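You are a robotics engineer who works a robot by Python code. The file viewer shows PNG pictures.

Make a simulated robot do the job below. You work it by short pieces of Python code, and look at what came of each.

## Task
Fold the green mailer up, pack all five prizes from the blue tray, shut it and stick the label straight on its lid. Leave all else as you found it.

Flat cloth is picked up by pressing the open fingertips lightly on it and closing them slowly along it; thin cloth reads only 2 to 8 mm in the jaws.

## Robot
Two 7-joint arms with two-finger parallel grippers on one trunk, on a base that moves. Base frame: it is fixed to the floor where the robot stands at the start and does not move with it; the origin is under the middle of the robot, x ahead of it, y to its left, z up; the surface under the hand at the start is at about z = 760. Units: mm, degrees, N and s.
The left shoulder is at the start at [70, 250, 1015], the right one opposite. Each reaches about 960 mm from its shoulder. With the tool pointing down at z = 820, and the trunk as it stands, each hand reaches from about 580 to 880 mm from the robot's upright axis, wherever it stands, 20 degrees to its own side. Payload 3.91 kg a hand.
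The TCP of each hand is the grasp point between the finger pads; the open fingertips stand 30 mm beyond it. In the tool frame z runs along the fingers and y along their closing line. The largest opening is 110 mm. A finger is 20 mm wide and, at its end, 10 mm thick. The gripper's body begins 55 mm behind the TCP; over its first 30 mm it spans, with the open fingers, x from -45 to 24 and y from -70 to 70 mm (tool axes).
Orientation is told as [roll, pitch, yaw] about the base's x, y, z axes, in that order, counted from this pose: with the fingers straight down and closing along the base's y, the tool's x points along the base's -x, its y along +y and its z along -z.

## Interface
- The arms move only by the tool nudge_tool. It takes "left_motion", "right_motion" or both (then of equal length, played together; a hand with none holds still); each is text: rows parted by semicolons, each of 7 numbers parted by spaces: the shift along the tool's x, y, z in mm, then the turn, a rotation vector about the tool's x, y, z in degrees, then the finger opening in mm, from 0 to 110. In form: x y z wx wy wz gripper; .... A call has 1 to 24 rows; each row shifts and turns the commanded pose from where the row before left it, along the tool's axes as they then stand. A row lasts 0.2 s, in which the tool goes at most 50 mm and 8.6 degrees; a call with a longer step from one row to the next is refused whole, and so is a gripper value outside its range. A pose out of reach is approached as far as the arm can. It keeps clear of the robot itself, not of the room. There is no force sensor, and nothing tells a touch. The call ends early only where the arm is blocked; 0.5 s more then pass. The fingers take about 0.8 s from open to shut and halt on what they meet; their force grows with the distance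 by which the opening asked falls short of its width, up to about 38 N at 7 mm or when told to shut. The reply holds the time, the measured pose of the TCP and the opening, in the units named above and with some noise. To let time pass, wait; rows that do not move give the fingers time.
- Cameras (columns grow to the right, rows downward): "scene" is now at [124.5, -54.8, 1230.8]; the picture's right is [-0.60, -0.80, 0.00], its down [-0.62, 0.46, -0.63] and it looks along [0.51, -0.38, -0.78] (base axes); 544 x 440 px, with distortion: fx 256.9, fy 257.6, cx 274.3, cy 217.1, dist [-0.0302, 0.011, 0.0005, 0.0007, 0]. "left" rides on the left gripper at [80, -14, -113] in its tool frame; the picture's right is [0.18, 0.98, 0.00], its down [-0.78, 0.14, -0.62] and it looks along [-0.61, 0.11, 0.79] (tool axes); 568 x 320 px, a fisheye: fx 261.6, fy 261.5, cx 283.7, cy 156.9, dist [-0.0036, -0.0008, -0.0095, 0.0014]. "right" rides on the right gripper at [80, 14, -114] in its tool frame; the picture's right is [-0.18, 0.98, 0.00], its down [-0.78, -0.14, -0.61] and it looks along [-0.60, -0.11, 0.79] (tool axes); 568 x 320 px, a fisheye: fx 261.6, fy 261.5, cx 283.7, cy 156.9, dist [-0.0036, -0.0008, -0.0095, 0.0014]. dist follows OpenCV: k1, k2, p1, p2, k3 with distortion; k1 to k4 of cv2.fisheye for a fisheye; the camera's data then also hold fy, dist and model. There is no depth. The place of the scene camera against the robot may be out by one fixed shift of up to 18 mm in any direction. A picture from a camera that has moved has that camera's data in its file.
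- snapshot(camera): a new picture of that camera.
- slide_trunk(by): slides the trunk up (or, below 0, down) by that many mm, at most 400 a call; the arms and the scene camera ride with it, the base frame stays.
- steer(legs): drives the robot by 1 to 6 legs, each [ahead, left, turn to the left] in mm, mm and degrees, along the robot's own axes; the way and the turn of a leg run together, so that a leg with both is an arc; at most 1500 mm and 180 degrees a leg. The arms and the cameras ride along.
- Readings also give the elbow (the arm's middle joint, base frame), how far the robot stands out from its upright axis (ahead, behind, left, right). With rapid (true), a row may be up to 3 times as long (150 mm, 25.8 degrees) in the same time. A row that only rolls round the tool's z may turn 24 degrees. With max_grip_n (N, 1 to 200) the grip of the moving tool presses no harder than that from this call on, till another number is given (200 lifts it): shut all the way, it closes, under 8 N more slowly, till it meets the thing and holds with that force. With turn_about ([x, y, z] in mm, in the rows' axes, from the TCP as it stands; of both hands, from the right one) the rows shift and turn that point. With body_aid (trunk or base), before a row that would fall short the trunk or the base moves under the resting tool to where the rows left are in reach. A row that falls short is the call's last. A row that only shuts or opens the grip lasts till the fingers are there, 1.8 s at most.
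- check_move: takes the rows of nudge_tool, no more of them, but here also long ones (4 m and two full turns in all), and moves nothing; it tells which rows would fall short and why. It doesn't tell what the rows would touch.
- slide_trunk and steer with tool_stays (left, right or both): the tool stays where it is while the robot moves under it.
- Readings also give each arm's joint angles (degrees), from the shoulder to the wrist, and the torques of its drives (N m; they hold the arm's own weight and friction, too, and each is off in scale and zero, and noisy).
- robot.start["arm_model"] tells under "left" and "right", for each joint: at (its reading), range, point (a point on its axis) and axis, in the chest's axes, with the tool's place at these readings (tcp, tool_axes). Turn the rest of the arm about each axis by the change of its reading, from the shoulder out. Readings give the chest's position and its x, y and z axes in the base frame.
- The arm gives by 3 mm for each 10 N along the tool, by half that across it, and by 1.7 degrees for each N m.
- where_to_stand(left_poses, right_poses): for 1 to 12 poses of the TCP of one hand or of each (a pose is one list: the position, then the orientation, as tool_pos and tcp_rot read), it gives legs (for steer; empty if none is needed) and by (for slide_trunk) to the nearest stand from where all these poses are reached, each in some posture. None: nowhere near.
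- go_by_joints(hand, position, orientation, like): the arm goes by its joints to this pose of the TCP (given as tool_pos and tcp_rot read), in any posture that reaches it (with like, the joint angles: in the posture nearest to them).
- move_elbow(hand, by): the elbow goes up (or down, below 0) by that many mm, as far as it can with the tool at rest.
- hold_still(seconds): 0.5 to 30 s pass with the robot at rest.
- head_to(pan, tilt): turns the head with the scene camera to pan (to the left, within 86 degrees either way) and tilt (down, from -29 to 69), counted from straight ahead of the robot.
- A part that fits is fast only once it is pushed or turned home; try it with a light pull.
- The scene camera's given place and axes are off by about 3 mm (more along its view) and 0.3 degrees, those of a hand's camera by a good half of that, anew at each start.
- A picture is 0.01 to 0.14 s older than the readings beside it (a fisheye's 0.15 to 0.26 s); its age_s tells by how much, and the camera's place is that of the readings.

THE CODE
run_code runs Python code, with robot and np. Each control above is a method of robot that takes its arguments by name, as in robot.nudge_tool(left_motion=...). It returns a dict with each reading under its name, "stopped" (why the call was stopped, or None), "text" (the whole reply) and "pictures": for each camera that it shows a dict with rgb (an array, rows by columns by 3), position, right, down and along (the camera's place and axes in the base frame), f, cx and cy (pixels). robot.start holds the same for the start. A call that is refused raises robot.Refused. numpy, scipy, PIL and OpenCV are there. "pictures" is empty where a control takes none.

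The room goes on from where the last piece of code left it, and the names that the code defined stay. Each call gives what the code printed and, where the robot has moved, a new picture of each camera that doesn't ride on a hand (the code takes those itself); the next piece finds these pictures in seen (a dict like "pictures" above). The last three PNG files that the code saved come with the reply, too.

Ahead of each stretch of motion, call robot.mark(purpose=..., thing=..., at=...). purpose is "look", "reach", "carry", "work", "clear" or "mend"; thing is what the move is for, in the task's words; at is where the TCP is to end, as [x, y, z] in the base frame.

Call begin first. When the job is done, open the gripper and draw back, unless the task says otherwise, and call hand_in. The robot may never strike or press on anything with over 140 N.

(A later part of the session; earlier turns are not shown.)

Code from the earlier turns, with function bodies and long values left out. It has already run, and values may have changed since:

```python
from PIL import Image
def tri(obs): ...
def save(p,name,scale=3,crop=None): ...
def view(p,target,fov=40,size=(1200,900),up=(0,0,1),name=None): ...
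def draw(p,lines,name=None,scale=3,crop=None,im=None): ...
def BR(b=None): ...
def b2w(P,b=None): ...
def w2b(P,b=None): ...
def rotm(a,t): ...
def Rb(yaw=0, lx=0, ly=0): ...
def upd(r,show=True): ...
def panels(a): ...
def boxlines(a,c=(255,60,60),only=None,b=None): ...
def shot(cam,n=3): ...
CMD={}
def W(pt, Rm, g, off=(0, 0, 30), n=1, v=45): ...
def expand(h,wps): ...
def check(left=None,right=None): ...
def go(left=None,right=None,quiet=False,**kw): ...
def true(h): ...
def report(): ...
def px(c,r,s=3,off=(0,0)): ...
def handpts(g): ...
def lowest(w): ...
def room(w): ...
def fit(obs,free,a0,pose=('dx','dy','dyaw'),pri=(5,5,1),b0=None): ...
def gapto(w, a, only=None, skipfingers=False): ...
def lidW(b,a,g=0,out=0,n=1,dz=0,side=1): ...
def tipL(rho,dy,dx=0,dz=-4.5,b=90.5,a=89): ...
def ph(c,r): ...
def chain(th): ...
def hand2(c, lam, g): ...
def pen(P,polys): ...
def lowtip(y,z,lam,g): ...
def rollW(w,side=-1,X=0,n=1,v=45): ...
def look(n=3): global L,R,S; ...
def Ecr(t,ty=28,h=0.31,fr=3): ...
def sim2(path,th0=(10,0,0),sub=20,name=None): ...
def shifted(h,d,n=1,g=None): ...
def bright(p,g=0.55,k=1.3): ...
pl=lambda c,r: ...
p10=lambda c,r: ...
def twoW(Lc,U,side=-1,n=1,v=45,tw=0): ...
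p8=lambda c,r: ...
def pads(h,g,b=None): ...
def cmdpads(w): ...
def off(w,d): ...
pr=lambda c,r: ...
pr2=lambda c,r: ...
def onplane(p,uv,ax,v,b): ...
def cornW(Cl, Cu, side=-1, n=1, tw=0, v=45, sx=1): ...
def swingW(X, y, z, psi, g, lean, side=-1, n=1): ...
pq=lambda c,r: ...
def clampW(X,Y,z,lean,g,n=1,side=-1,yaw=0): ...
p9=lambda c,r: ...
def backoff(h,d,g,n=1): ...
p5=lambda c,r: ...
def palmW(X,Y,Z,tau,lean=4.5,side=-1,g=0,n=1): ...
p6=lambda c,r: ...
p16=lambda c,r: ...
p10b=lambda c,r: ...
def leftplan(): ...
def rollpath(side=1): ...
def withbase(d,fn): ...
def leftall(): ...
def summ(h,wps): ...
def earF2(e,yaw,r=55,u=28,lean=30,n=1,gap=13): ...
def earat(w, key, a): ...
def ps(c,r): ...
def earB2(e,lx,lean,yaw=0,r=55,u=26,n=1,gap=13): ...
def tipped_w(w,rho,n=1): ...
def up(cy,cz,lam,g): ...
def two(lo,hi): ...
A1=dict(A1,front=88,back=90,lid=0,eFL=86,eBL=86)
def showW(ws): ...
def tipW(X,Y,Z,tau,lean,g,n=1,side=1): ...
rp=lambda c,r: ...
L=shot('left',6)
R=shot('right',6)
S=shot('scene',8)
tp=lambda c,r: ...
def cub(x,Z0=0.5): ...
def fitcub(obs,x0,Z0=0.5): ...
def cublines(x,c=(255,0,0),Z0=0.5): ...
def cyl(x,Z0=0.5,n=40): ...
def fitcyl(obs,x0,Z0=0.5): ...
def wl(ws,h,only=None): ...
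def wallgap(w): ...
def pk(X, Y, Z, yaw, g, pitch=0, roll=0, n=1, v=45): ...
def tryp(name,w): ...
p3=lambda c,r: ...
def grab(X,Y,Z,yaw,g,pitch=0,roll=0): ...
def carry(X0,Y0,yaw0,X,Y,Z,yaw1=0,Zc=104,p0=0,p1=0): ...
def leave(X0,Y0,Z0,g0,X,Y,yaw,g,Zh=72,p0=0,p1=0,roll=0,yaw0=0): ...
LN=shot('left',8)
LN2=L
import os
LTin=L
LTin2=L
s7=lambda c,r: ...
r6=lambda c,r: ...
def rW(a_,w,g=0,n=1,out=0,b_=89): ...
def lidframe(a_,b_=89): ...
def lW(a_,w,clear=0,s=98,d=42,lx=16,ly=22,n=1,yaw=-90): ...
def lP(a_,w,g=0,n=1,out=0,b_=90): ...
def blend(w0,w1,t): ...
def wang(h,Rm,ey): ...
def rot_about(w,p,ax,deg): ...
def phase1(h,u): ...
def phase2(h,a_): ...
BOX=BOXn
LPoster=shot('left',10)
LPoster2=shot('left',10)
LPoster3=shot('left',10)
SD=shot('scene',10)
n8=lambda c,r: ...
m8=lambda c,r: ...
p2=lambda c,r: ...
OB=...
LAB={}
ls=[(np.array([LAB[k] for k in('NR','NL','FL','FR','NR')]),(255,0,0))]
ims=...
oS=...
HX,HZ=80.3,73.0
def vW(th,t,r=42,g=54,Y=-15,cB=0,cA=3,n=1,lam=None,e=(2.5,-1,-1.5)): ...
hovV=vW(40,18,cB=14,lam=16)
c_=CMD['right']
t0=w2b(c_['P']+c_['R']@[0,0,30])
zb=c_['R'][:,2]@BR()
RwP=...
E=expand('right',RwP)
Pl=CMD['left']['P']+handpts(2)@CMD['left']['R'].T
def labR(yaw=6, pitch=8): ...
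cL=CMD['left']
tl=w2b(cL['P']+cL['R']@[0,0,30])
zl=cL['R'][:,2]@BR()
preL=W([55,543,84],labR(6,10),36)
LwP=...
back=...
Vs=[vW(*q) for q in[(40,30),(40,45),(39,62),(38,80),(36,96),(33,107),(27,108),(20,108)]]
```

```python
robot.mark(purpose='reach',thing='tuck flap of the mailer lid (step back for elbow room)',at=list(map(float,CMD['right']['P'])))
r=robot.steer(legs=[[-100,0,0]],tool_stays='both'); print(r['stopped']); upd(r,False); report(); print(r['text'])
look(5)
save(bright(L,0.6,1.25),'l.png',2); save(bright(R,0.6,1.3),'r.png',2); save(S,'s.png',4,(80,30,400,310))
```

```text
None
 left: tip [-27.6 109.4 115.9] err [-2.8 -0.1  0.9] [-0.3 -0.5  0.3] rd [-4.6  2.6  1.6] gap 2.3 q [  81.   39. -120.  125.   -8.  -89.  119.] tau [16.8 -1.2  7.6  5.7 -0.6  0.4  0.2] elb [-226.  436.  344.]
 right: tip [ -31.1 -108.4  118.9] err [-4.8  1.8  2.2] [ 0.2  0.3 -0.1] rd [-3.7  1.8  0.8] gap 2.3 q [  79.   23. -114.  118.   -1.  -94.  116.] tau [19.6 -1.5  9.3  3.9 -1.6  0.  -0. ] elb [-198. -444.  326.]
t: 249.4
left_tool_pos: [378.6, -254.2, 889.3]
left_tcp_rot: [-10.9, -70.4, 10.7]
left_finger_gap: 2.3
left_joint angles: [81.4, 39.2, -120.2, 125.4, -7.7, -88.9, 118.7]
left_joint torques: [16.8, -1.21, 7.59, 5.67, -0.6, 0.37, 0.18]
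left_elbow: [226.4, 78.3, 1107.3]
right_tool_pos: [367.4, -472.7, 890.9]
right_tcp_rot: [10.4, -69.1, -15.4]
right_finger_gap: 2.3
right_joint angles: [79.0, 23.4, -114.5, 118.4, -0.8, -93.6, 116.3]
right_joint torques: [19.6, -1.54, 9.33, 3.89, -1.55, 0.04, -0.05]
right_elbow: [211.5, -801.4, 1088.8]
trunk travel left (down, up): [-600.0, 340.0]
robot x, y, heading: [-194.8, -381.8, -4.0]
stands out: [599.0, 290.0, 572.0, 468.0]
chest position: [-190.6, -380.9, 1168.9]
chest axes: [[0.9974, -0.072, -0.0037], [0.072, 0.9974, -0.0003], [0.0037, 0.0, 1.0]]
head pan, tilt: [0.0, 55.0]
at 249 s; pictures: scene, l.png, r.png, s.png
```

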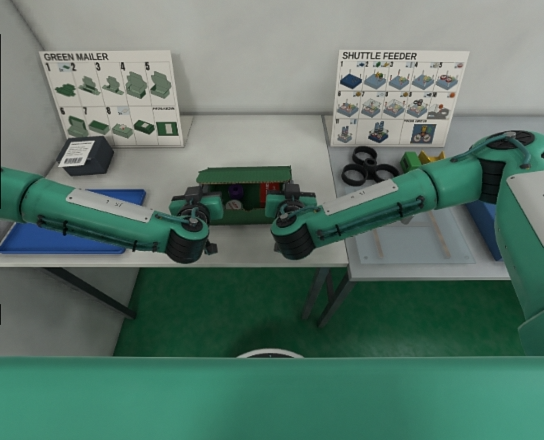

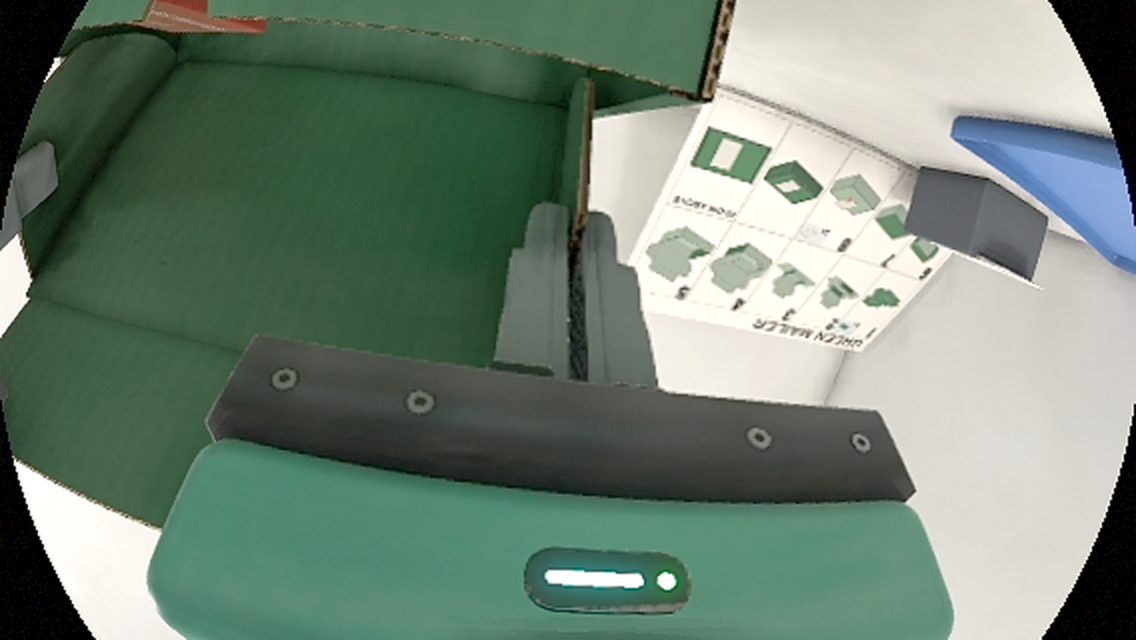

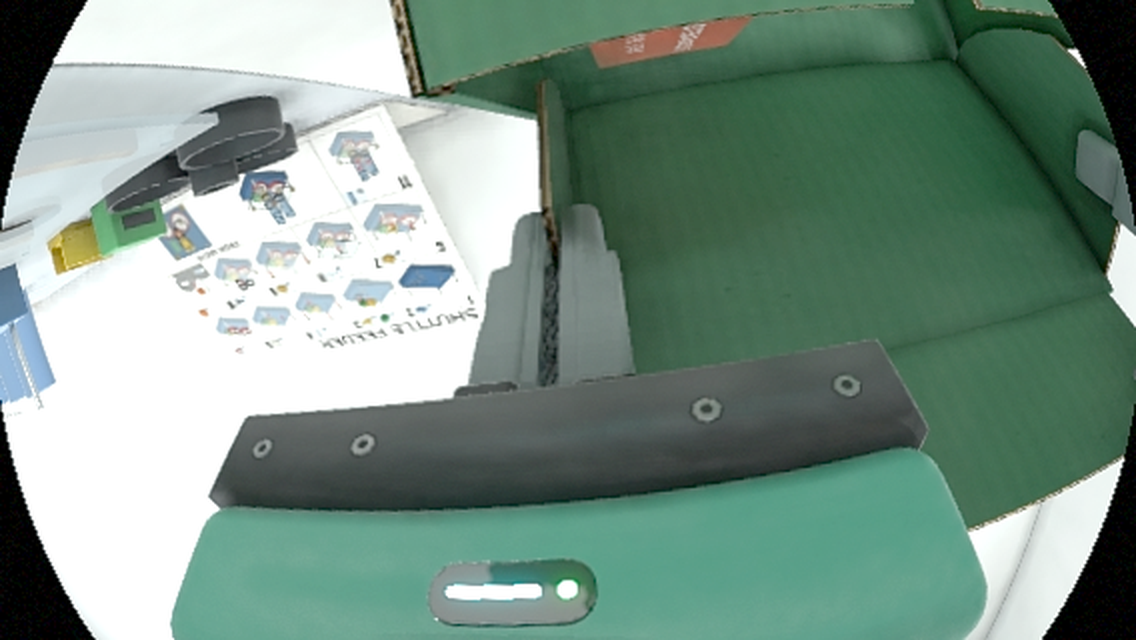

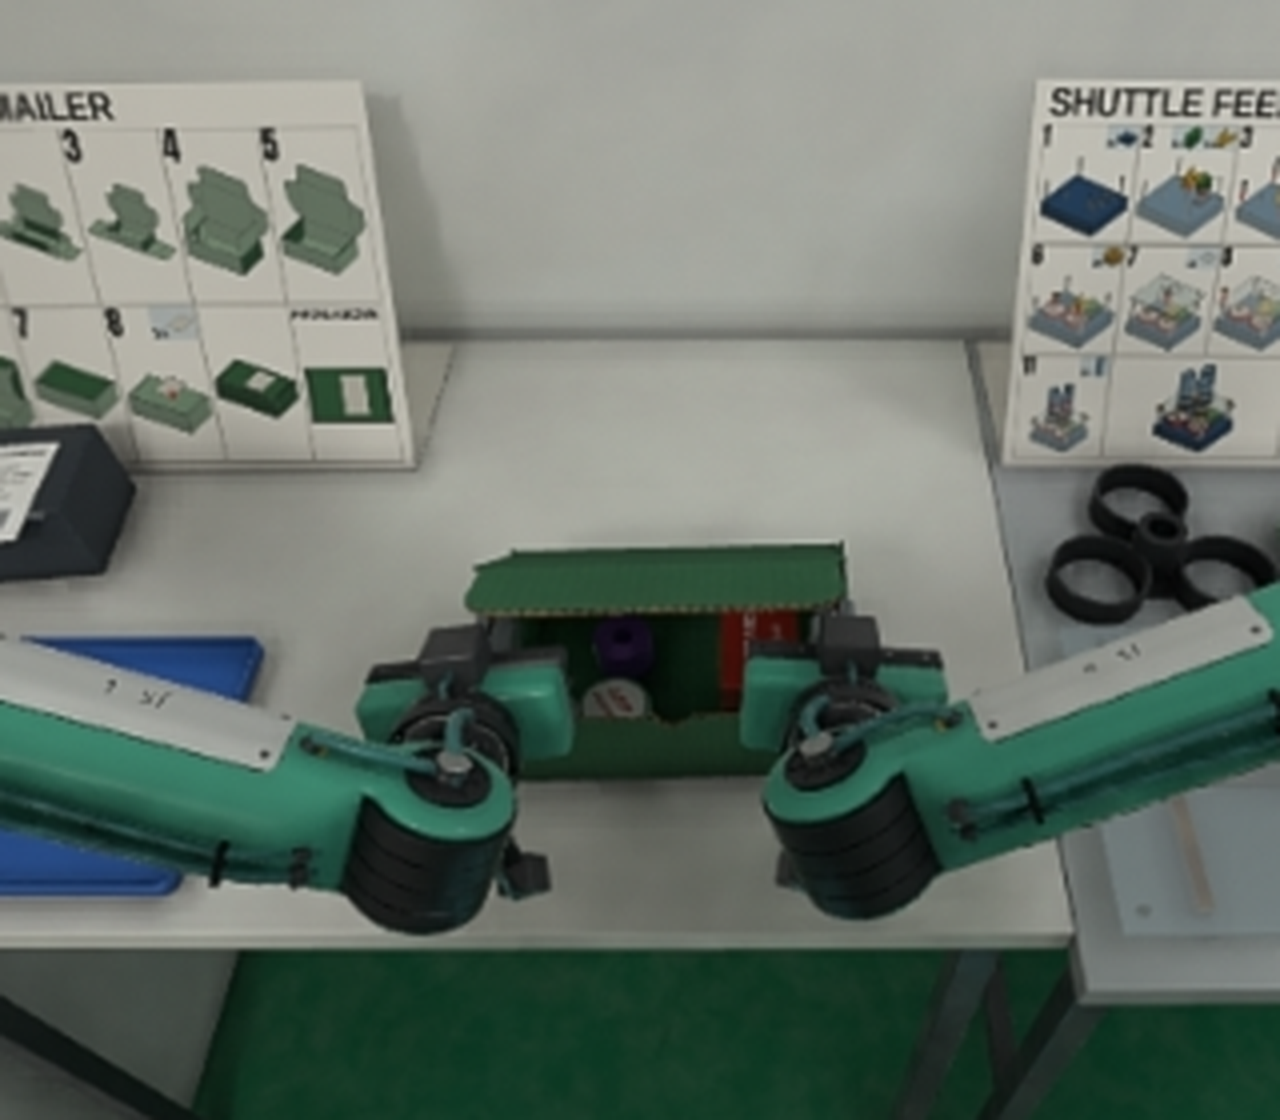

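```python
RwP=[dict(c_,g=16,n=1),W(t0-34*zb+[0,-2,0],BR().T@blend(c_,hovV,0.02),18,n=2),W(t0-38*zb+[0,-62,12],BR().T@blend(c_,hovV,0.14),24),W([-62,-172,202],BR().T@blend(c_,hovV,0.5),40),W([-62,-120,232],BR().T@blend(c_,hovV,0.76),54),dict(hovV,P=hovV['P']+[0,0,4])]
summ('right',RwP); check(right=RwP)
robot.mark(purpose='reach',thing='tuck flap of the mailer lid',at=list(map(float,RwP[-1]['P'])))
r=go(right=RwP,max_grip_n=200)
look(5)
save(bright(L,0.6,1.25),'l.png',2); save(bright(R,0.7,1.2),'r.png',2.5); save(S,'s.png',4,(80,30,400,310))
```

```text
elbow Y -629.0 -379.0 err 0.0 q min [  79.    6. -119.   74.   -1.  -95.  -31.] max [ 114.   46. -110.  132.  123.  -46.  116.] step [ 5.  8.  2.  9. 14. 10. 15.]
19 rows: every row is in reach
t 254.5 rows 19
 left: tip [-26.2 109.3 114.5] err [-1.3 -0.1 -0.5] [-0.3 -0.5 -0.1] rd [-3.9  0.2 -0.2] gap 2.3 q [  81.   39. -120.  125.   -8.  -88.  119.] tau [17.1  0.8  7.6  5.2 -0.5 -0.2  0.2] elb [-231.  439.  343.]
 right: tip [-47.9  -9.9 197.4] err [-5.   6.  -0.1] [ 0.   0.1 -0.2] rd [-3.6  2.5 -0.1] gap 53.5 q [ 105.    5. -113.   75.  125.  -82.  -30.] tau [24.1  1.6  7.8 -2.3  0.3 -0.1 -0.1] elb [-173. -323.  501.]
at 255 s; pictures: scene, l.png, r.png, s.png
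```

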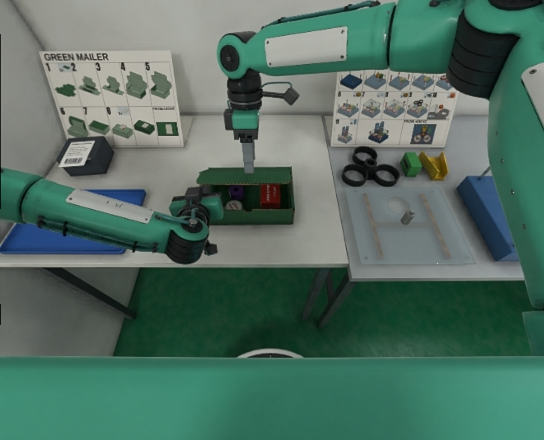

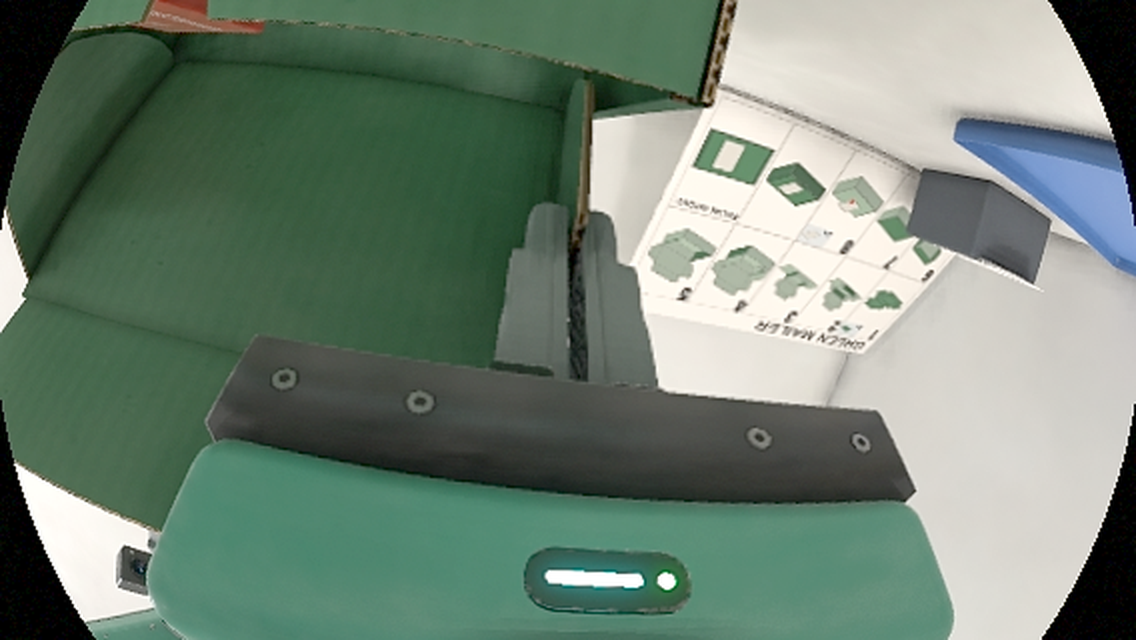

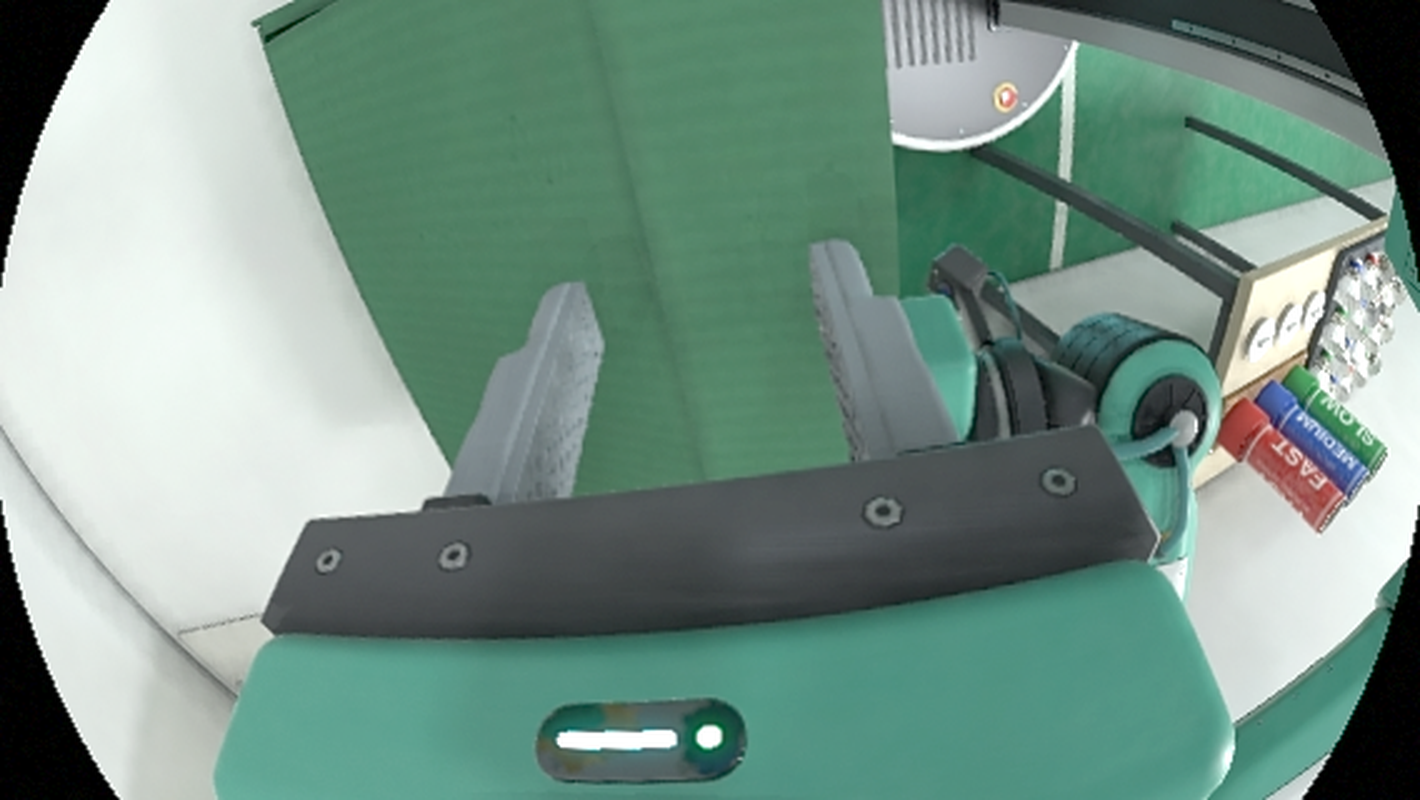

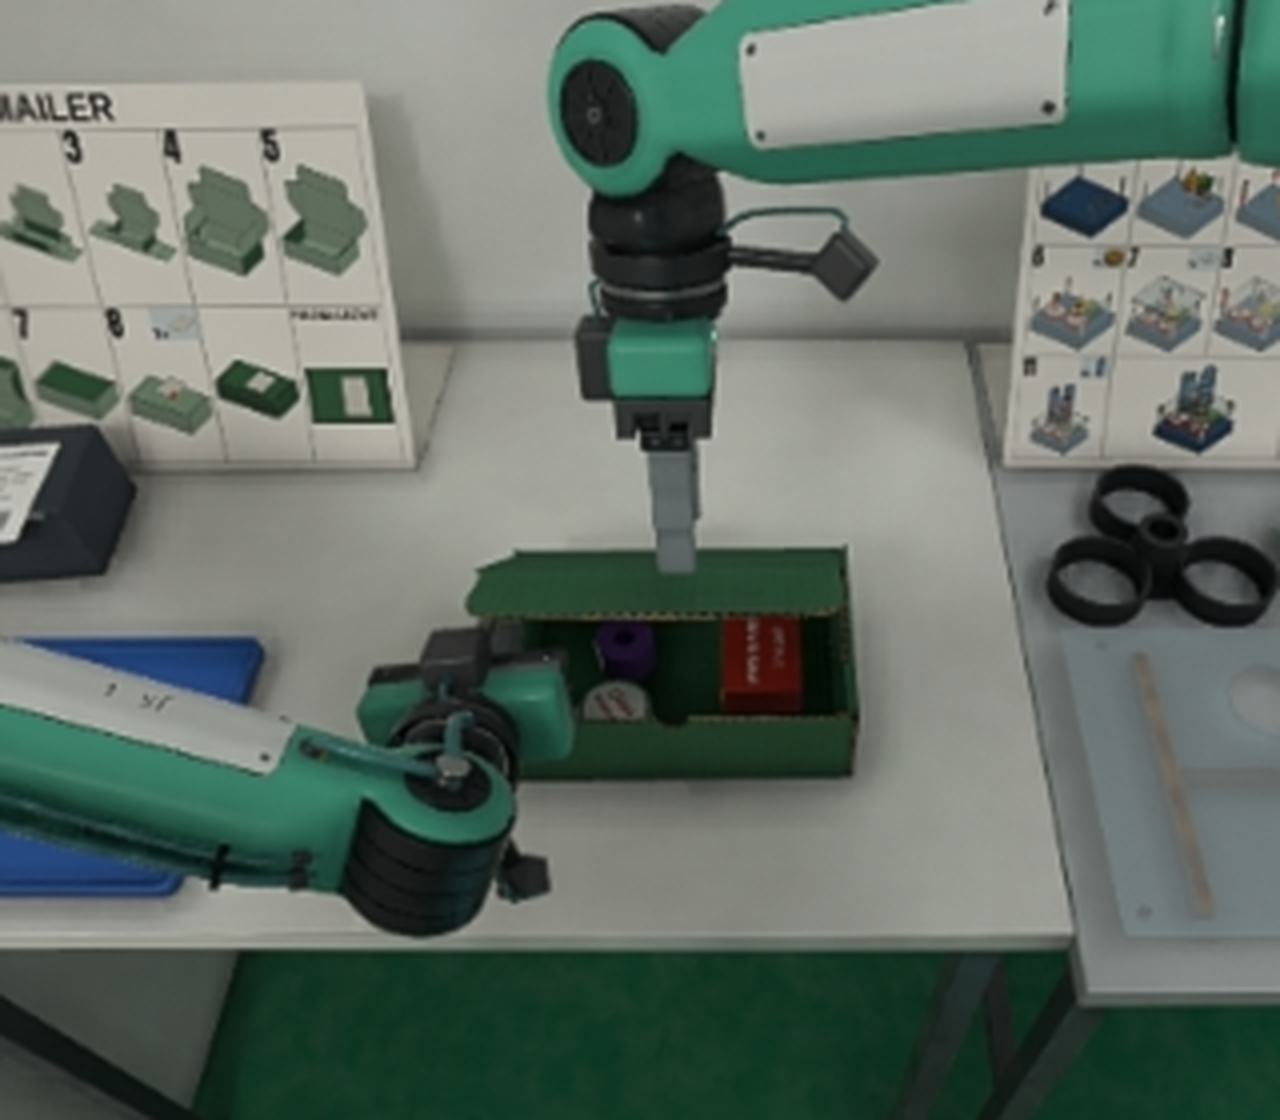

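```python
oR=[(R,'lid',(0,3),ph(*q)) for q in[(268,60),(330,222),(445,465)]]+[(R,'lid',(1,2),ph(*q)) for q in[(588,10),(640,230),(703,475)]]+[(R,'tuck',(3,4),ph(*q)) for q in[(884,10),(895,200),(899,290)]]+[(R,'lid',0,ph(263,43))]
aR,bR=fit(oR,['lid','tuck'],A1,pose=('dx','dy','dyaw','dz'),pri=(4,4,0.7,2))
P_,R_=true('right'); dR=(CMD['right']['P']-P_)@BR(); Pn=panels(aR)
for k,i in(('lid',0),('lid',1),('tuck',3)): print(k,(w2b(b2w(Pn[k][i],bR))+dR).round(1))
print(dR.round(1))
oS=[(S,'lid',2,ps(478,571)),(S,'lid',1,ps(842,562)),(S,'oR',2,ps(847,547)),(S,'tuck',(3,4),ps(640,617)),(S,'oR',3,ps(858,716)),(S,'front',(1,2),ps(760,718)),(S,'front',(0,3),ps(640,778)),(S,'oR',0,ps(851,774))]
aS,bS=fit(oS,['back','lid','tuck','front'],A1,pose=('dx','dy','dyaw'),pri=(4,4,1))
cL=CMD['left']; tl=w2b(cL['P']+cL['R']@[0,0,30]); zl=cL['R'][:,2]@BR()
LwP=[dict(cL,g=16,n=1),W(tl-34*zl+[0,2,0],BR().T@blend(cL,preL,0.01),18,n=2),W(tl-38*zl+[0,80,4],BR().T@blend(cL,preL,0.1),24),W([-10,400,112],BR().T@blend(cL,preL,0.75),34),preL]
summ('left',LwP); check(LwP)
for p in expand('left',LwP): print(w2b(p['P']+p['R']@[0,0,30]).round(0),gapto(p,A1,['lid','wL','tuck','front','oL']),round(lowest(p)),round(wallgap(p)))
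```

```text
{'lid': 49.8, 'tuck': 12.0, 'dx': -2.7, 'dy': 1.1, 'dyaw': -0.7, 'dz': 1.8} res [ 0.1 -0.6  0.9  0.2  0.3 -0.4 -0.8  0.5 -0.  -0.  -0.1]
lid [  81.4 -117.9   75.4]
lid [ -34.9 -116.5  177.2]
tuck [-92.2 -93.9 209.4]
[ 5.  -6.   0.1]
{'back': 82.3, 'lid': 60.3, 'tuck': 17.2, 'front': 89.1, 'dx': -0.3, 'dy': -0.5, 'dyaw': -0.0} res [ 0.2 -0.5  0.7  0.5 -0.9 -0.6  0.   0.1 -0.2  0.   0.1 -0.3  0.5]
  elbow Y 385.0 533.0 err 0.0 q min [  76.   40. -119.   91.  -53.  -92.   54.] max [  81.   78. -117.  133.   -7.  -38.  117.] step [1. 7. 1. 7. 7. 5. 8.]
17 rows: every row is in reach
[-25. 109. 115.] {'lid': 25, 'tuck': 9, 'wL': 6, 'oL': 31} 58 539
[-41. 110. 120.] {'lid': 31, 'tuck': 24, 'wL': 7, 'oL': 37} 64 539
[-57. 110. 126.] {'lid': 37, 'tuck': 32, 'wL': 12, 'oL': 43} 70 539
[-59. 149. 129.] {'lid': 41, 'tuck': 35, 'wL': 21} 72 502
[-61. 188. 132.] {} 73 462
[-54. 215. 129.] {} 67 435
[-48. 241. 127.] {} 63 409
[-42. 268. 124.] {} 60 378
[-35. 294. 122.] {} 60 343
[-29. 321. 119.] {} 61 309
[-23. 347. 117.] {} 63 277
[-16. 374. 114.] {} 67 246
[-10. 400. 112.] {} 66 217
[  6. 436. 105.] {} 58 180
[ 23. 471.  98.] {} 51 143
[ 39. 507.  91.] {} 44 108
[ 55. 543.  84.] {} 38 74
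at 255 s; pictures: scene
```

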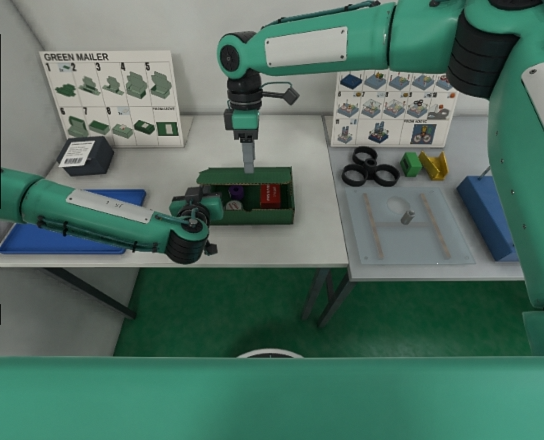

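```python
eV=(2.5,-1,-0.5)
RwQ=[vW(40,18,cB=3,cA=4,e=eV,lam=19,n=3)]
robot.mark(purpose='reach',thing='label (right hand waits on the tuck flap)',at=list(map(float,preL['P'])))
r=go(left=LwP,right=RwQ)
look(6); LPre=L
save(bright(L,0.8,1.15),'l.png',2.5); save(bright(R,0.7,1.2),'r.png',2.5); save(S,'s.png',4,(20,60,380,290))
```

```text
t 258.5 rows 17
 left: tip [ 51.7 544.9  81.9] err [-3.3  1.9 -2.4] [-0.5 -0.5  0.1] rd [-5.5 -0.4 -2.6] gap 35.4 q [  80.   76. -123.   91.  -55.  -40.   62.] tau [12.3  3.5  8.5  1.3 -0.2 -0.9 -0.1] elb [-436.  585.  367.]
 right: tip [-51.9 -11.2 181.7] err [-4.5  4.8 -1.2] [-0.1  0.1 -0.1] rd [-5.3  2.2  1.2] gap 53.5 q [ 104.    5. -113.   74.  126.  -83.  -31.] tau [24.2  1.2  8.  -2.4  0.3 -0.3  0. ] elb [-170. -322.  488.]
at 259 s; pictures: scene, l.png, r.png, s.png
```

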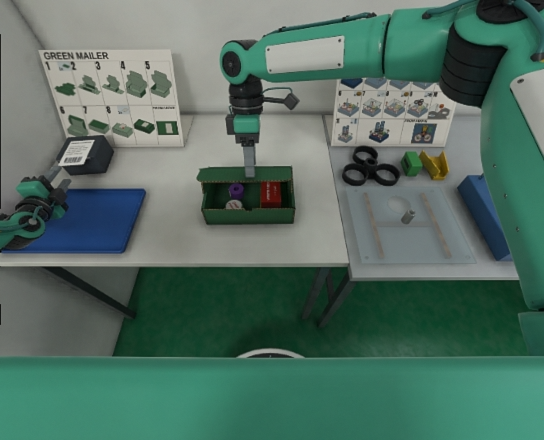

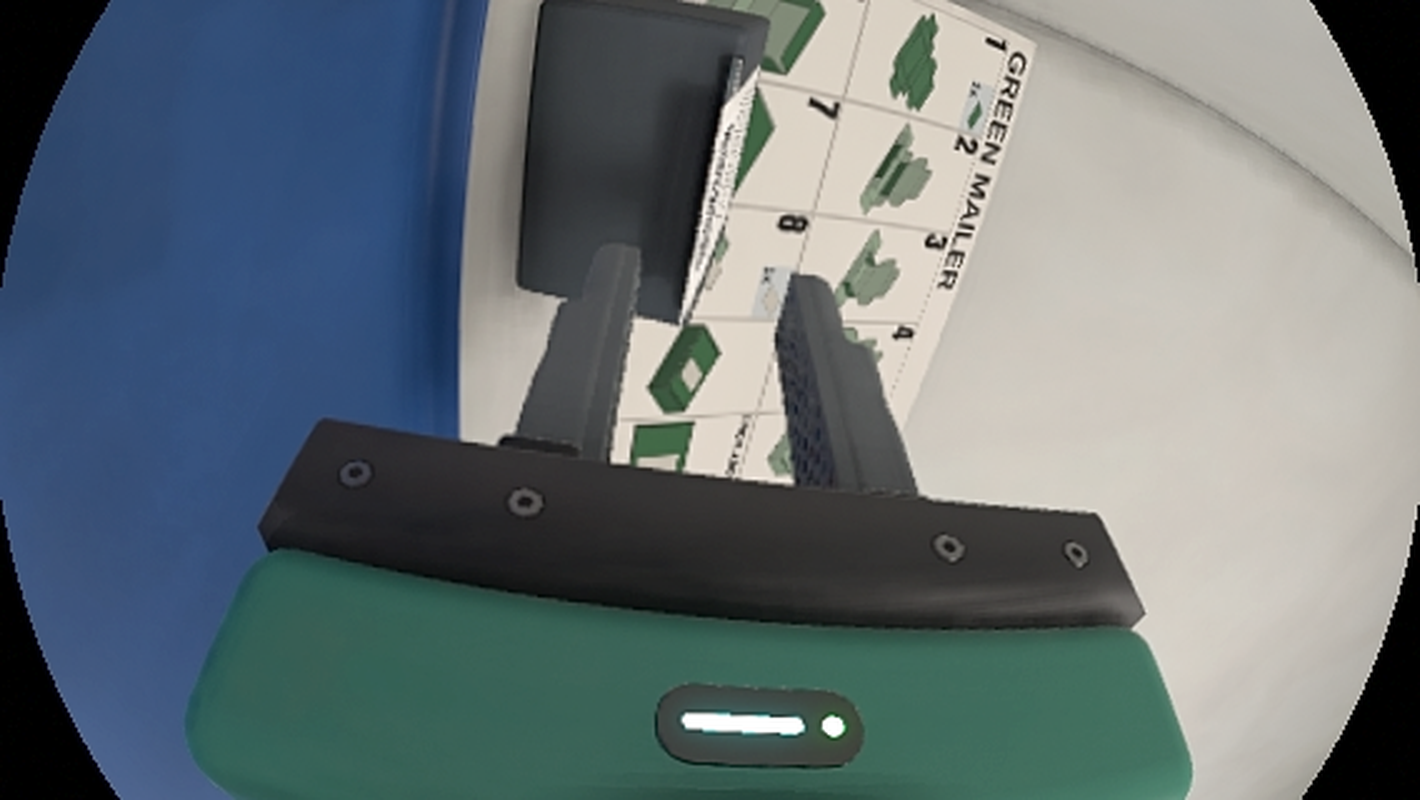

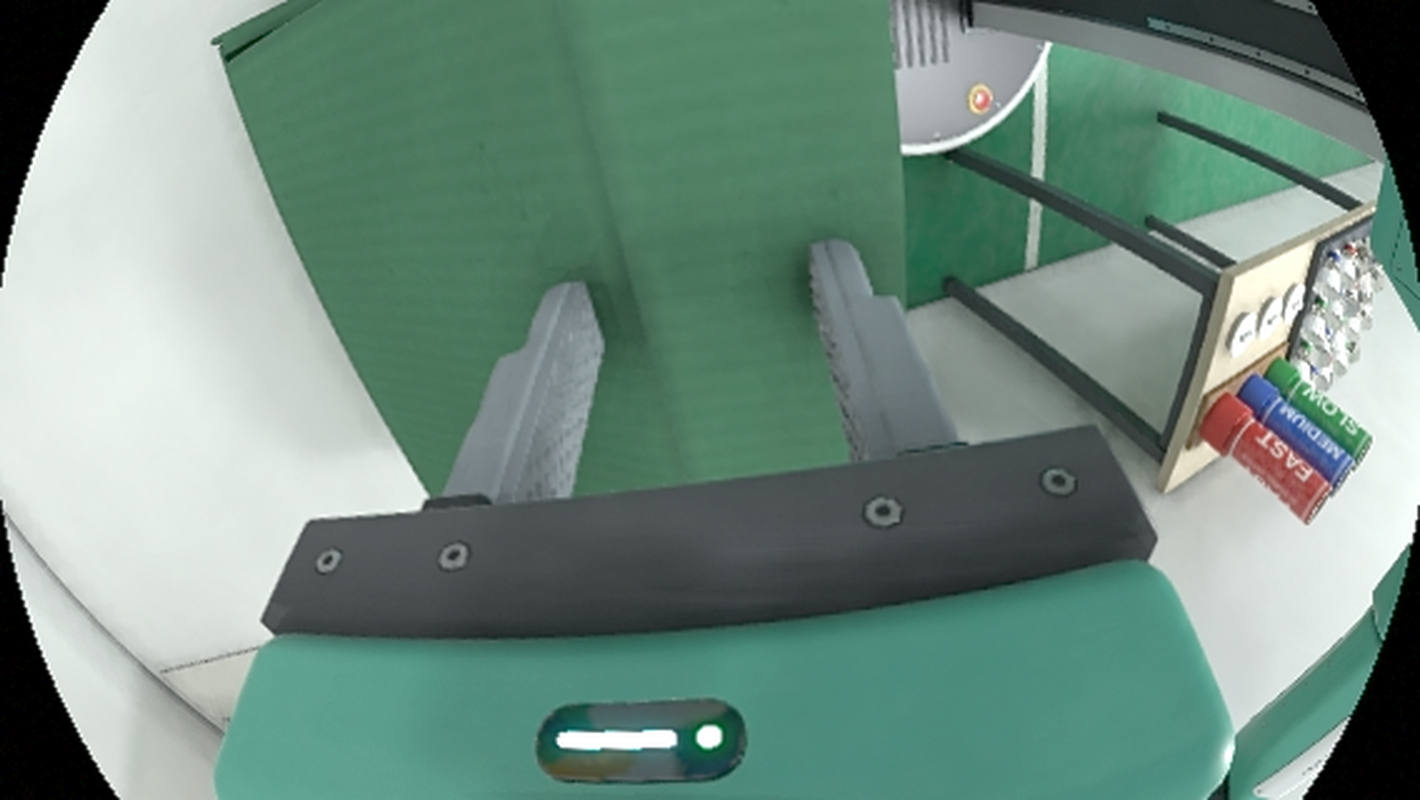

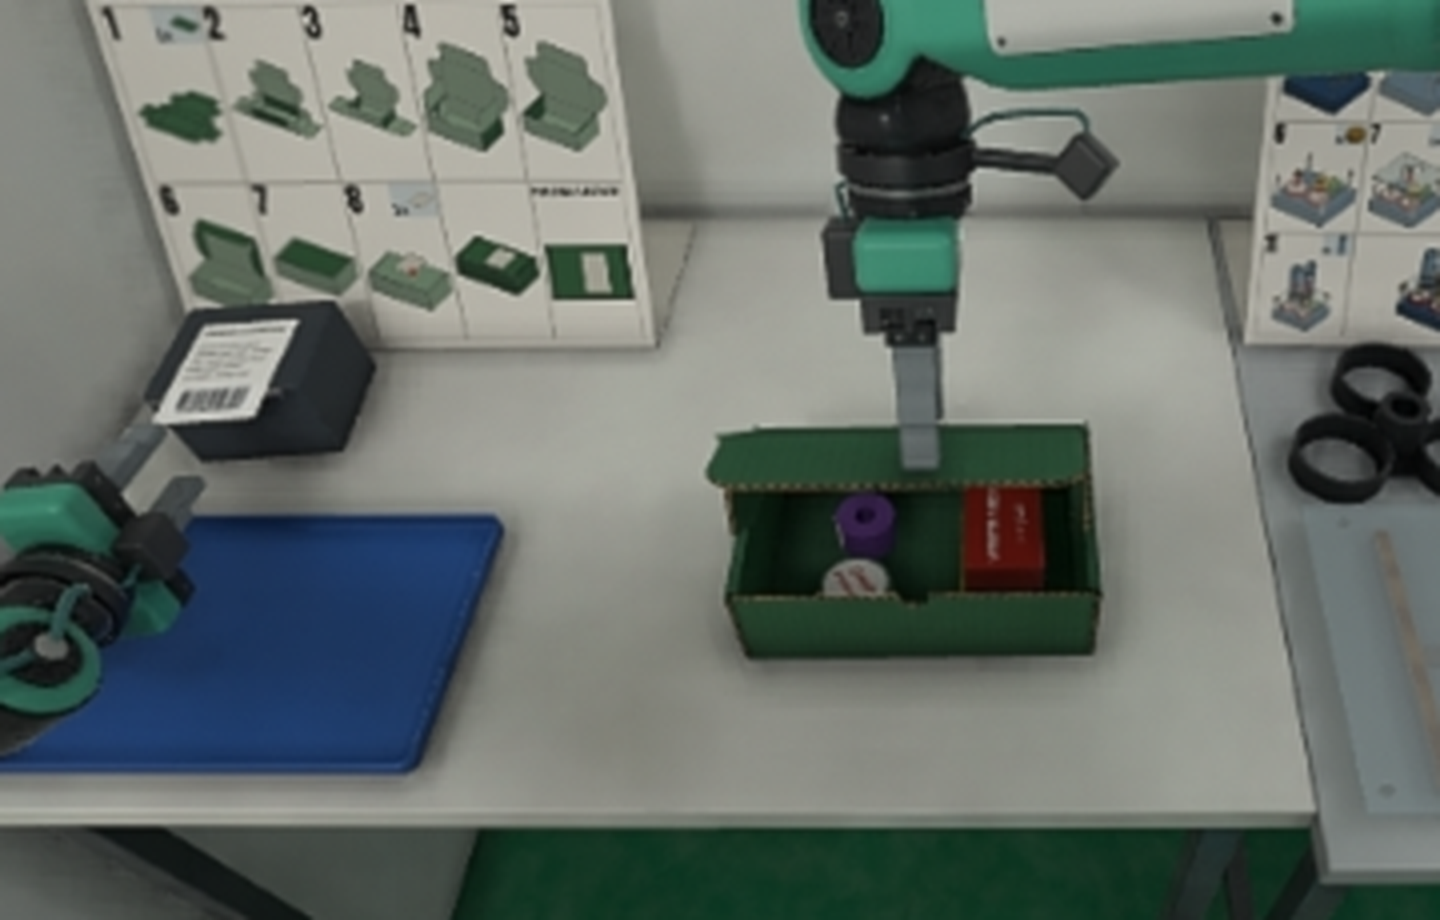

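```python
V1=[vW(40,20,e=eV,lam=19),vW(40,32,e=eV),vW(40,45,e=eV),vW(39.5,58,e=eV),vW(39,70,e=eV)]
robot.mark(purpose='work',thing='tuck flap of the mailer lid',at=list(map(float,vW(33,108,e=eV)['P'])))
r=go(right=V1)
look(5)
an=dict(A1,lid=180-39-89,tuck=70)
draw(bright(R,0.7,1.2),boxlines(an,only=['lid','tuck','front','oR'],b={'o':b2w([-2.7,3,0]),'yaw':BOX['yaw']}),'r.png',3); draw(S,boxlines(an,only=['lid','tuck','front']),'s.png',6,(170,130,330,250)); os.remove('l.png')
```

```text
t 260.3 rows 7
 left: tip [ 51.4 544.9  81.8] err [-3.6  1.9 -2.5] [-0.6 -0.5  0.1] rd [-5.8 -0.4 -2.7] gap 35.4 q [  80.   76. -123.   91.  -55.  -40.   62.] tau [12.2  2.8  8.5  1.6 -0.2 -0.8  0.1] elb [-435.  587.  368.]
 right: tip [-51.9 -10.3 156.8] err [-3.9  5.4  0.6] [0.4 0.  0. ] rd [-4.5  2.9  1.3] gap 53.6 q [ 115.    5. -124.   99.   96.  -56.   -2.] tau [21.   2.7  6.6 -3.9 -0.3 -0.1 -0.1] elb [-190. -322.  559.]
at 260 s; pictures: scene, r.png, s.png
```

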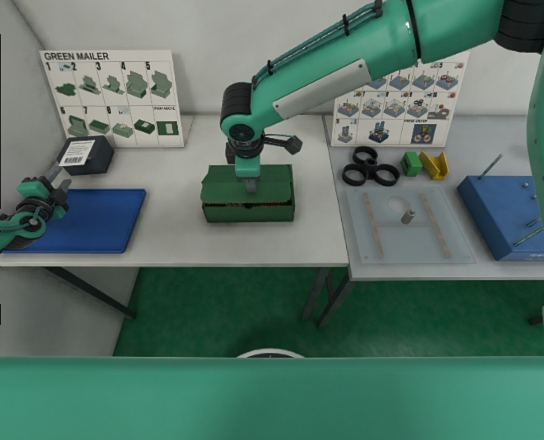

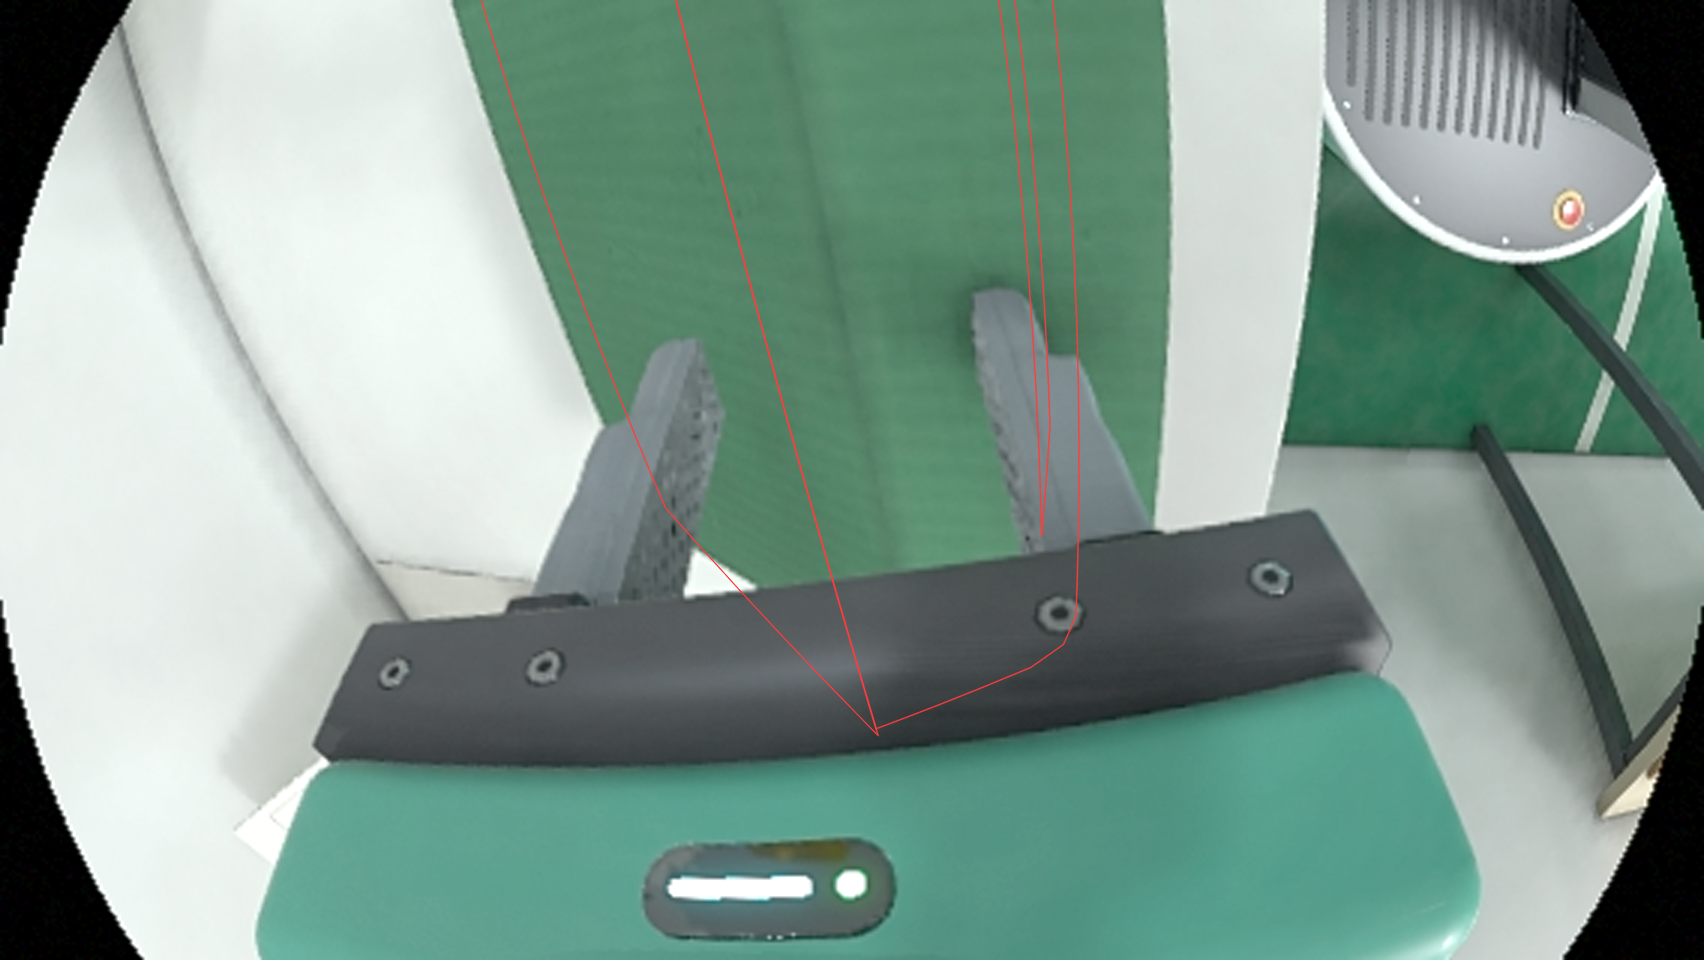

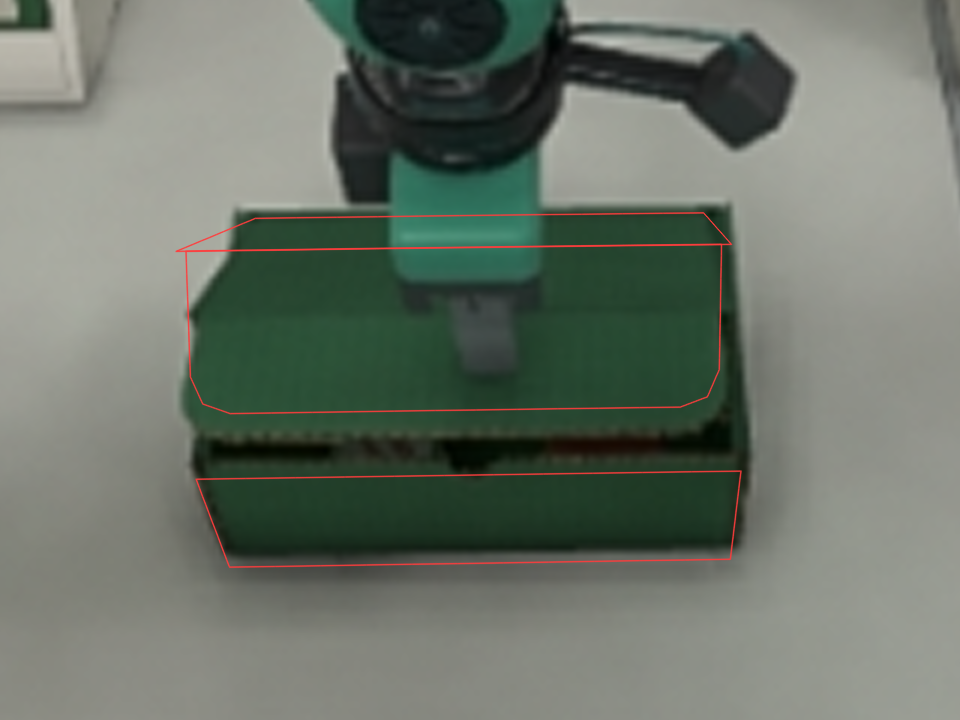

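```python
s6=lambda c,r: px(c,r,6,(170,130))
save(bright(S,0.6,1.3),'a.png',10,(190,150,310,235))
oS=[(S,'lid',2,s6(187,316)),(S,'lid',1,s6(729,311)),(S,'tuck',(3,4),s6(450,436)),(S,'tuck',(3,4),s6(260,438)),(S,'oL',2,s6(236,212)),(S,'oR',2,s6(729,206)),(S,'front',(0,3),s6(300,553)),(S,'front',(0,3),s6(680,547)),(S,'oR',3,s6(748,455)),(S,'oL',3,s6(194,462))]
oR=[(R,'lid',(0,3),p3(*q)) for q in[(455,5),(520,215),(600,420)]]+[(R,'lid',(1,2),p3(*q)) for q in[(783,10),(830,250),(888,560)]]+[(R,'tuck',(3,4),p3(*q)) for q in[(1163,10),(1170,200),(1157,500)]]
a0=dict(A1,lid=62,tuck=40,back=89)
aS,bS=fit(oS,['lid','tuck'],a0,pose=('dx','dy','dyaw'),pri=(10,6,2))
aR,bR=fit(oR,['lid','tuck'],aS,pose=('dx','dz'),pri=(5,2),b0=bS)
a,b=fit(oS+oR,['lid','tuck','back'],aS,pose=('dx','dy','dyaw','psi'),pri=(5,5,1,2),b0=bS)
Pn=panels(a); print({k:w2b(b2w(Pn[k][i],b)).round(1) for k,i in(('lid',1),('tuck',3),('front',1))},pads('right',53.6))
draw(bright(S,0.7,1.2),boxlines(a,b=b,only=['lid','tuck','front','oL','oR']),'b.png',8,(190,150,310,235))
```

```text
{'lid': 64.1, 'tuck': 25.2, 'dx': 6.9, 'dy': -0.9, 'dyaw': -0.2} res [ 0.3  0.1  0.2 -0.1 -0.   0.  -0.1 -0.5 -0.1 -0.3  0.   0.2  0.3  0.3 -0.7  0.3]
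{'lid': 63.5, 'tuck': 21.7, 'dx': -1.6, 'dz': 5.1} res [-0.4  0.9  1.  -1.1  0.2  2.  -0.2 -0.2 -0.7]
{'lid': 62.7, 'tuck': 24.6, 'back': 89.8, 'dx': 0.1, 'dy': -0.2, 'dyaw': -0.3, 'psi': 0.1} res [ 0.1 -0.6  0.2 -0.4 -0.9 -1.   0.1 -0.7  0.1 -0.2 -0.2  0.3  0.2  0.4 -0.7 -0.   2.8  3.5  3.   1.3  1.8  2.5 -2.3 -2.5 -3.1]
{'lid': array([ -51.7, -112.5,  145. ]), 'tuck': array([-117.4,  -89.9,  148.4]), 'front': array([ -74.3, -120.3,   72. ])} [array([-25.9,  -0.4, 163.6]), array([-25.9, -20.4, 163.5]), array([-77.8,  -0.3, 150.2]), array([-77.8, -20.3, 150. ])]
at 260 s; pictures: a.png, b.png
```

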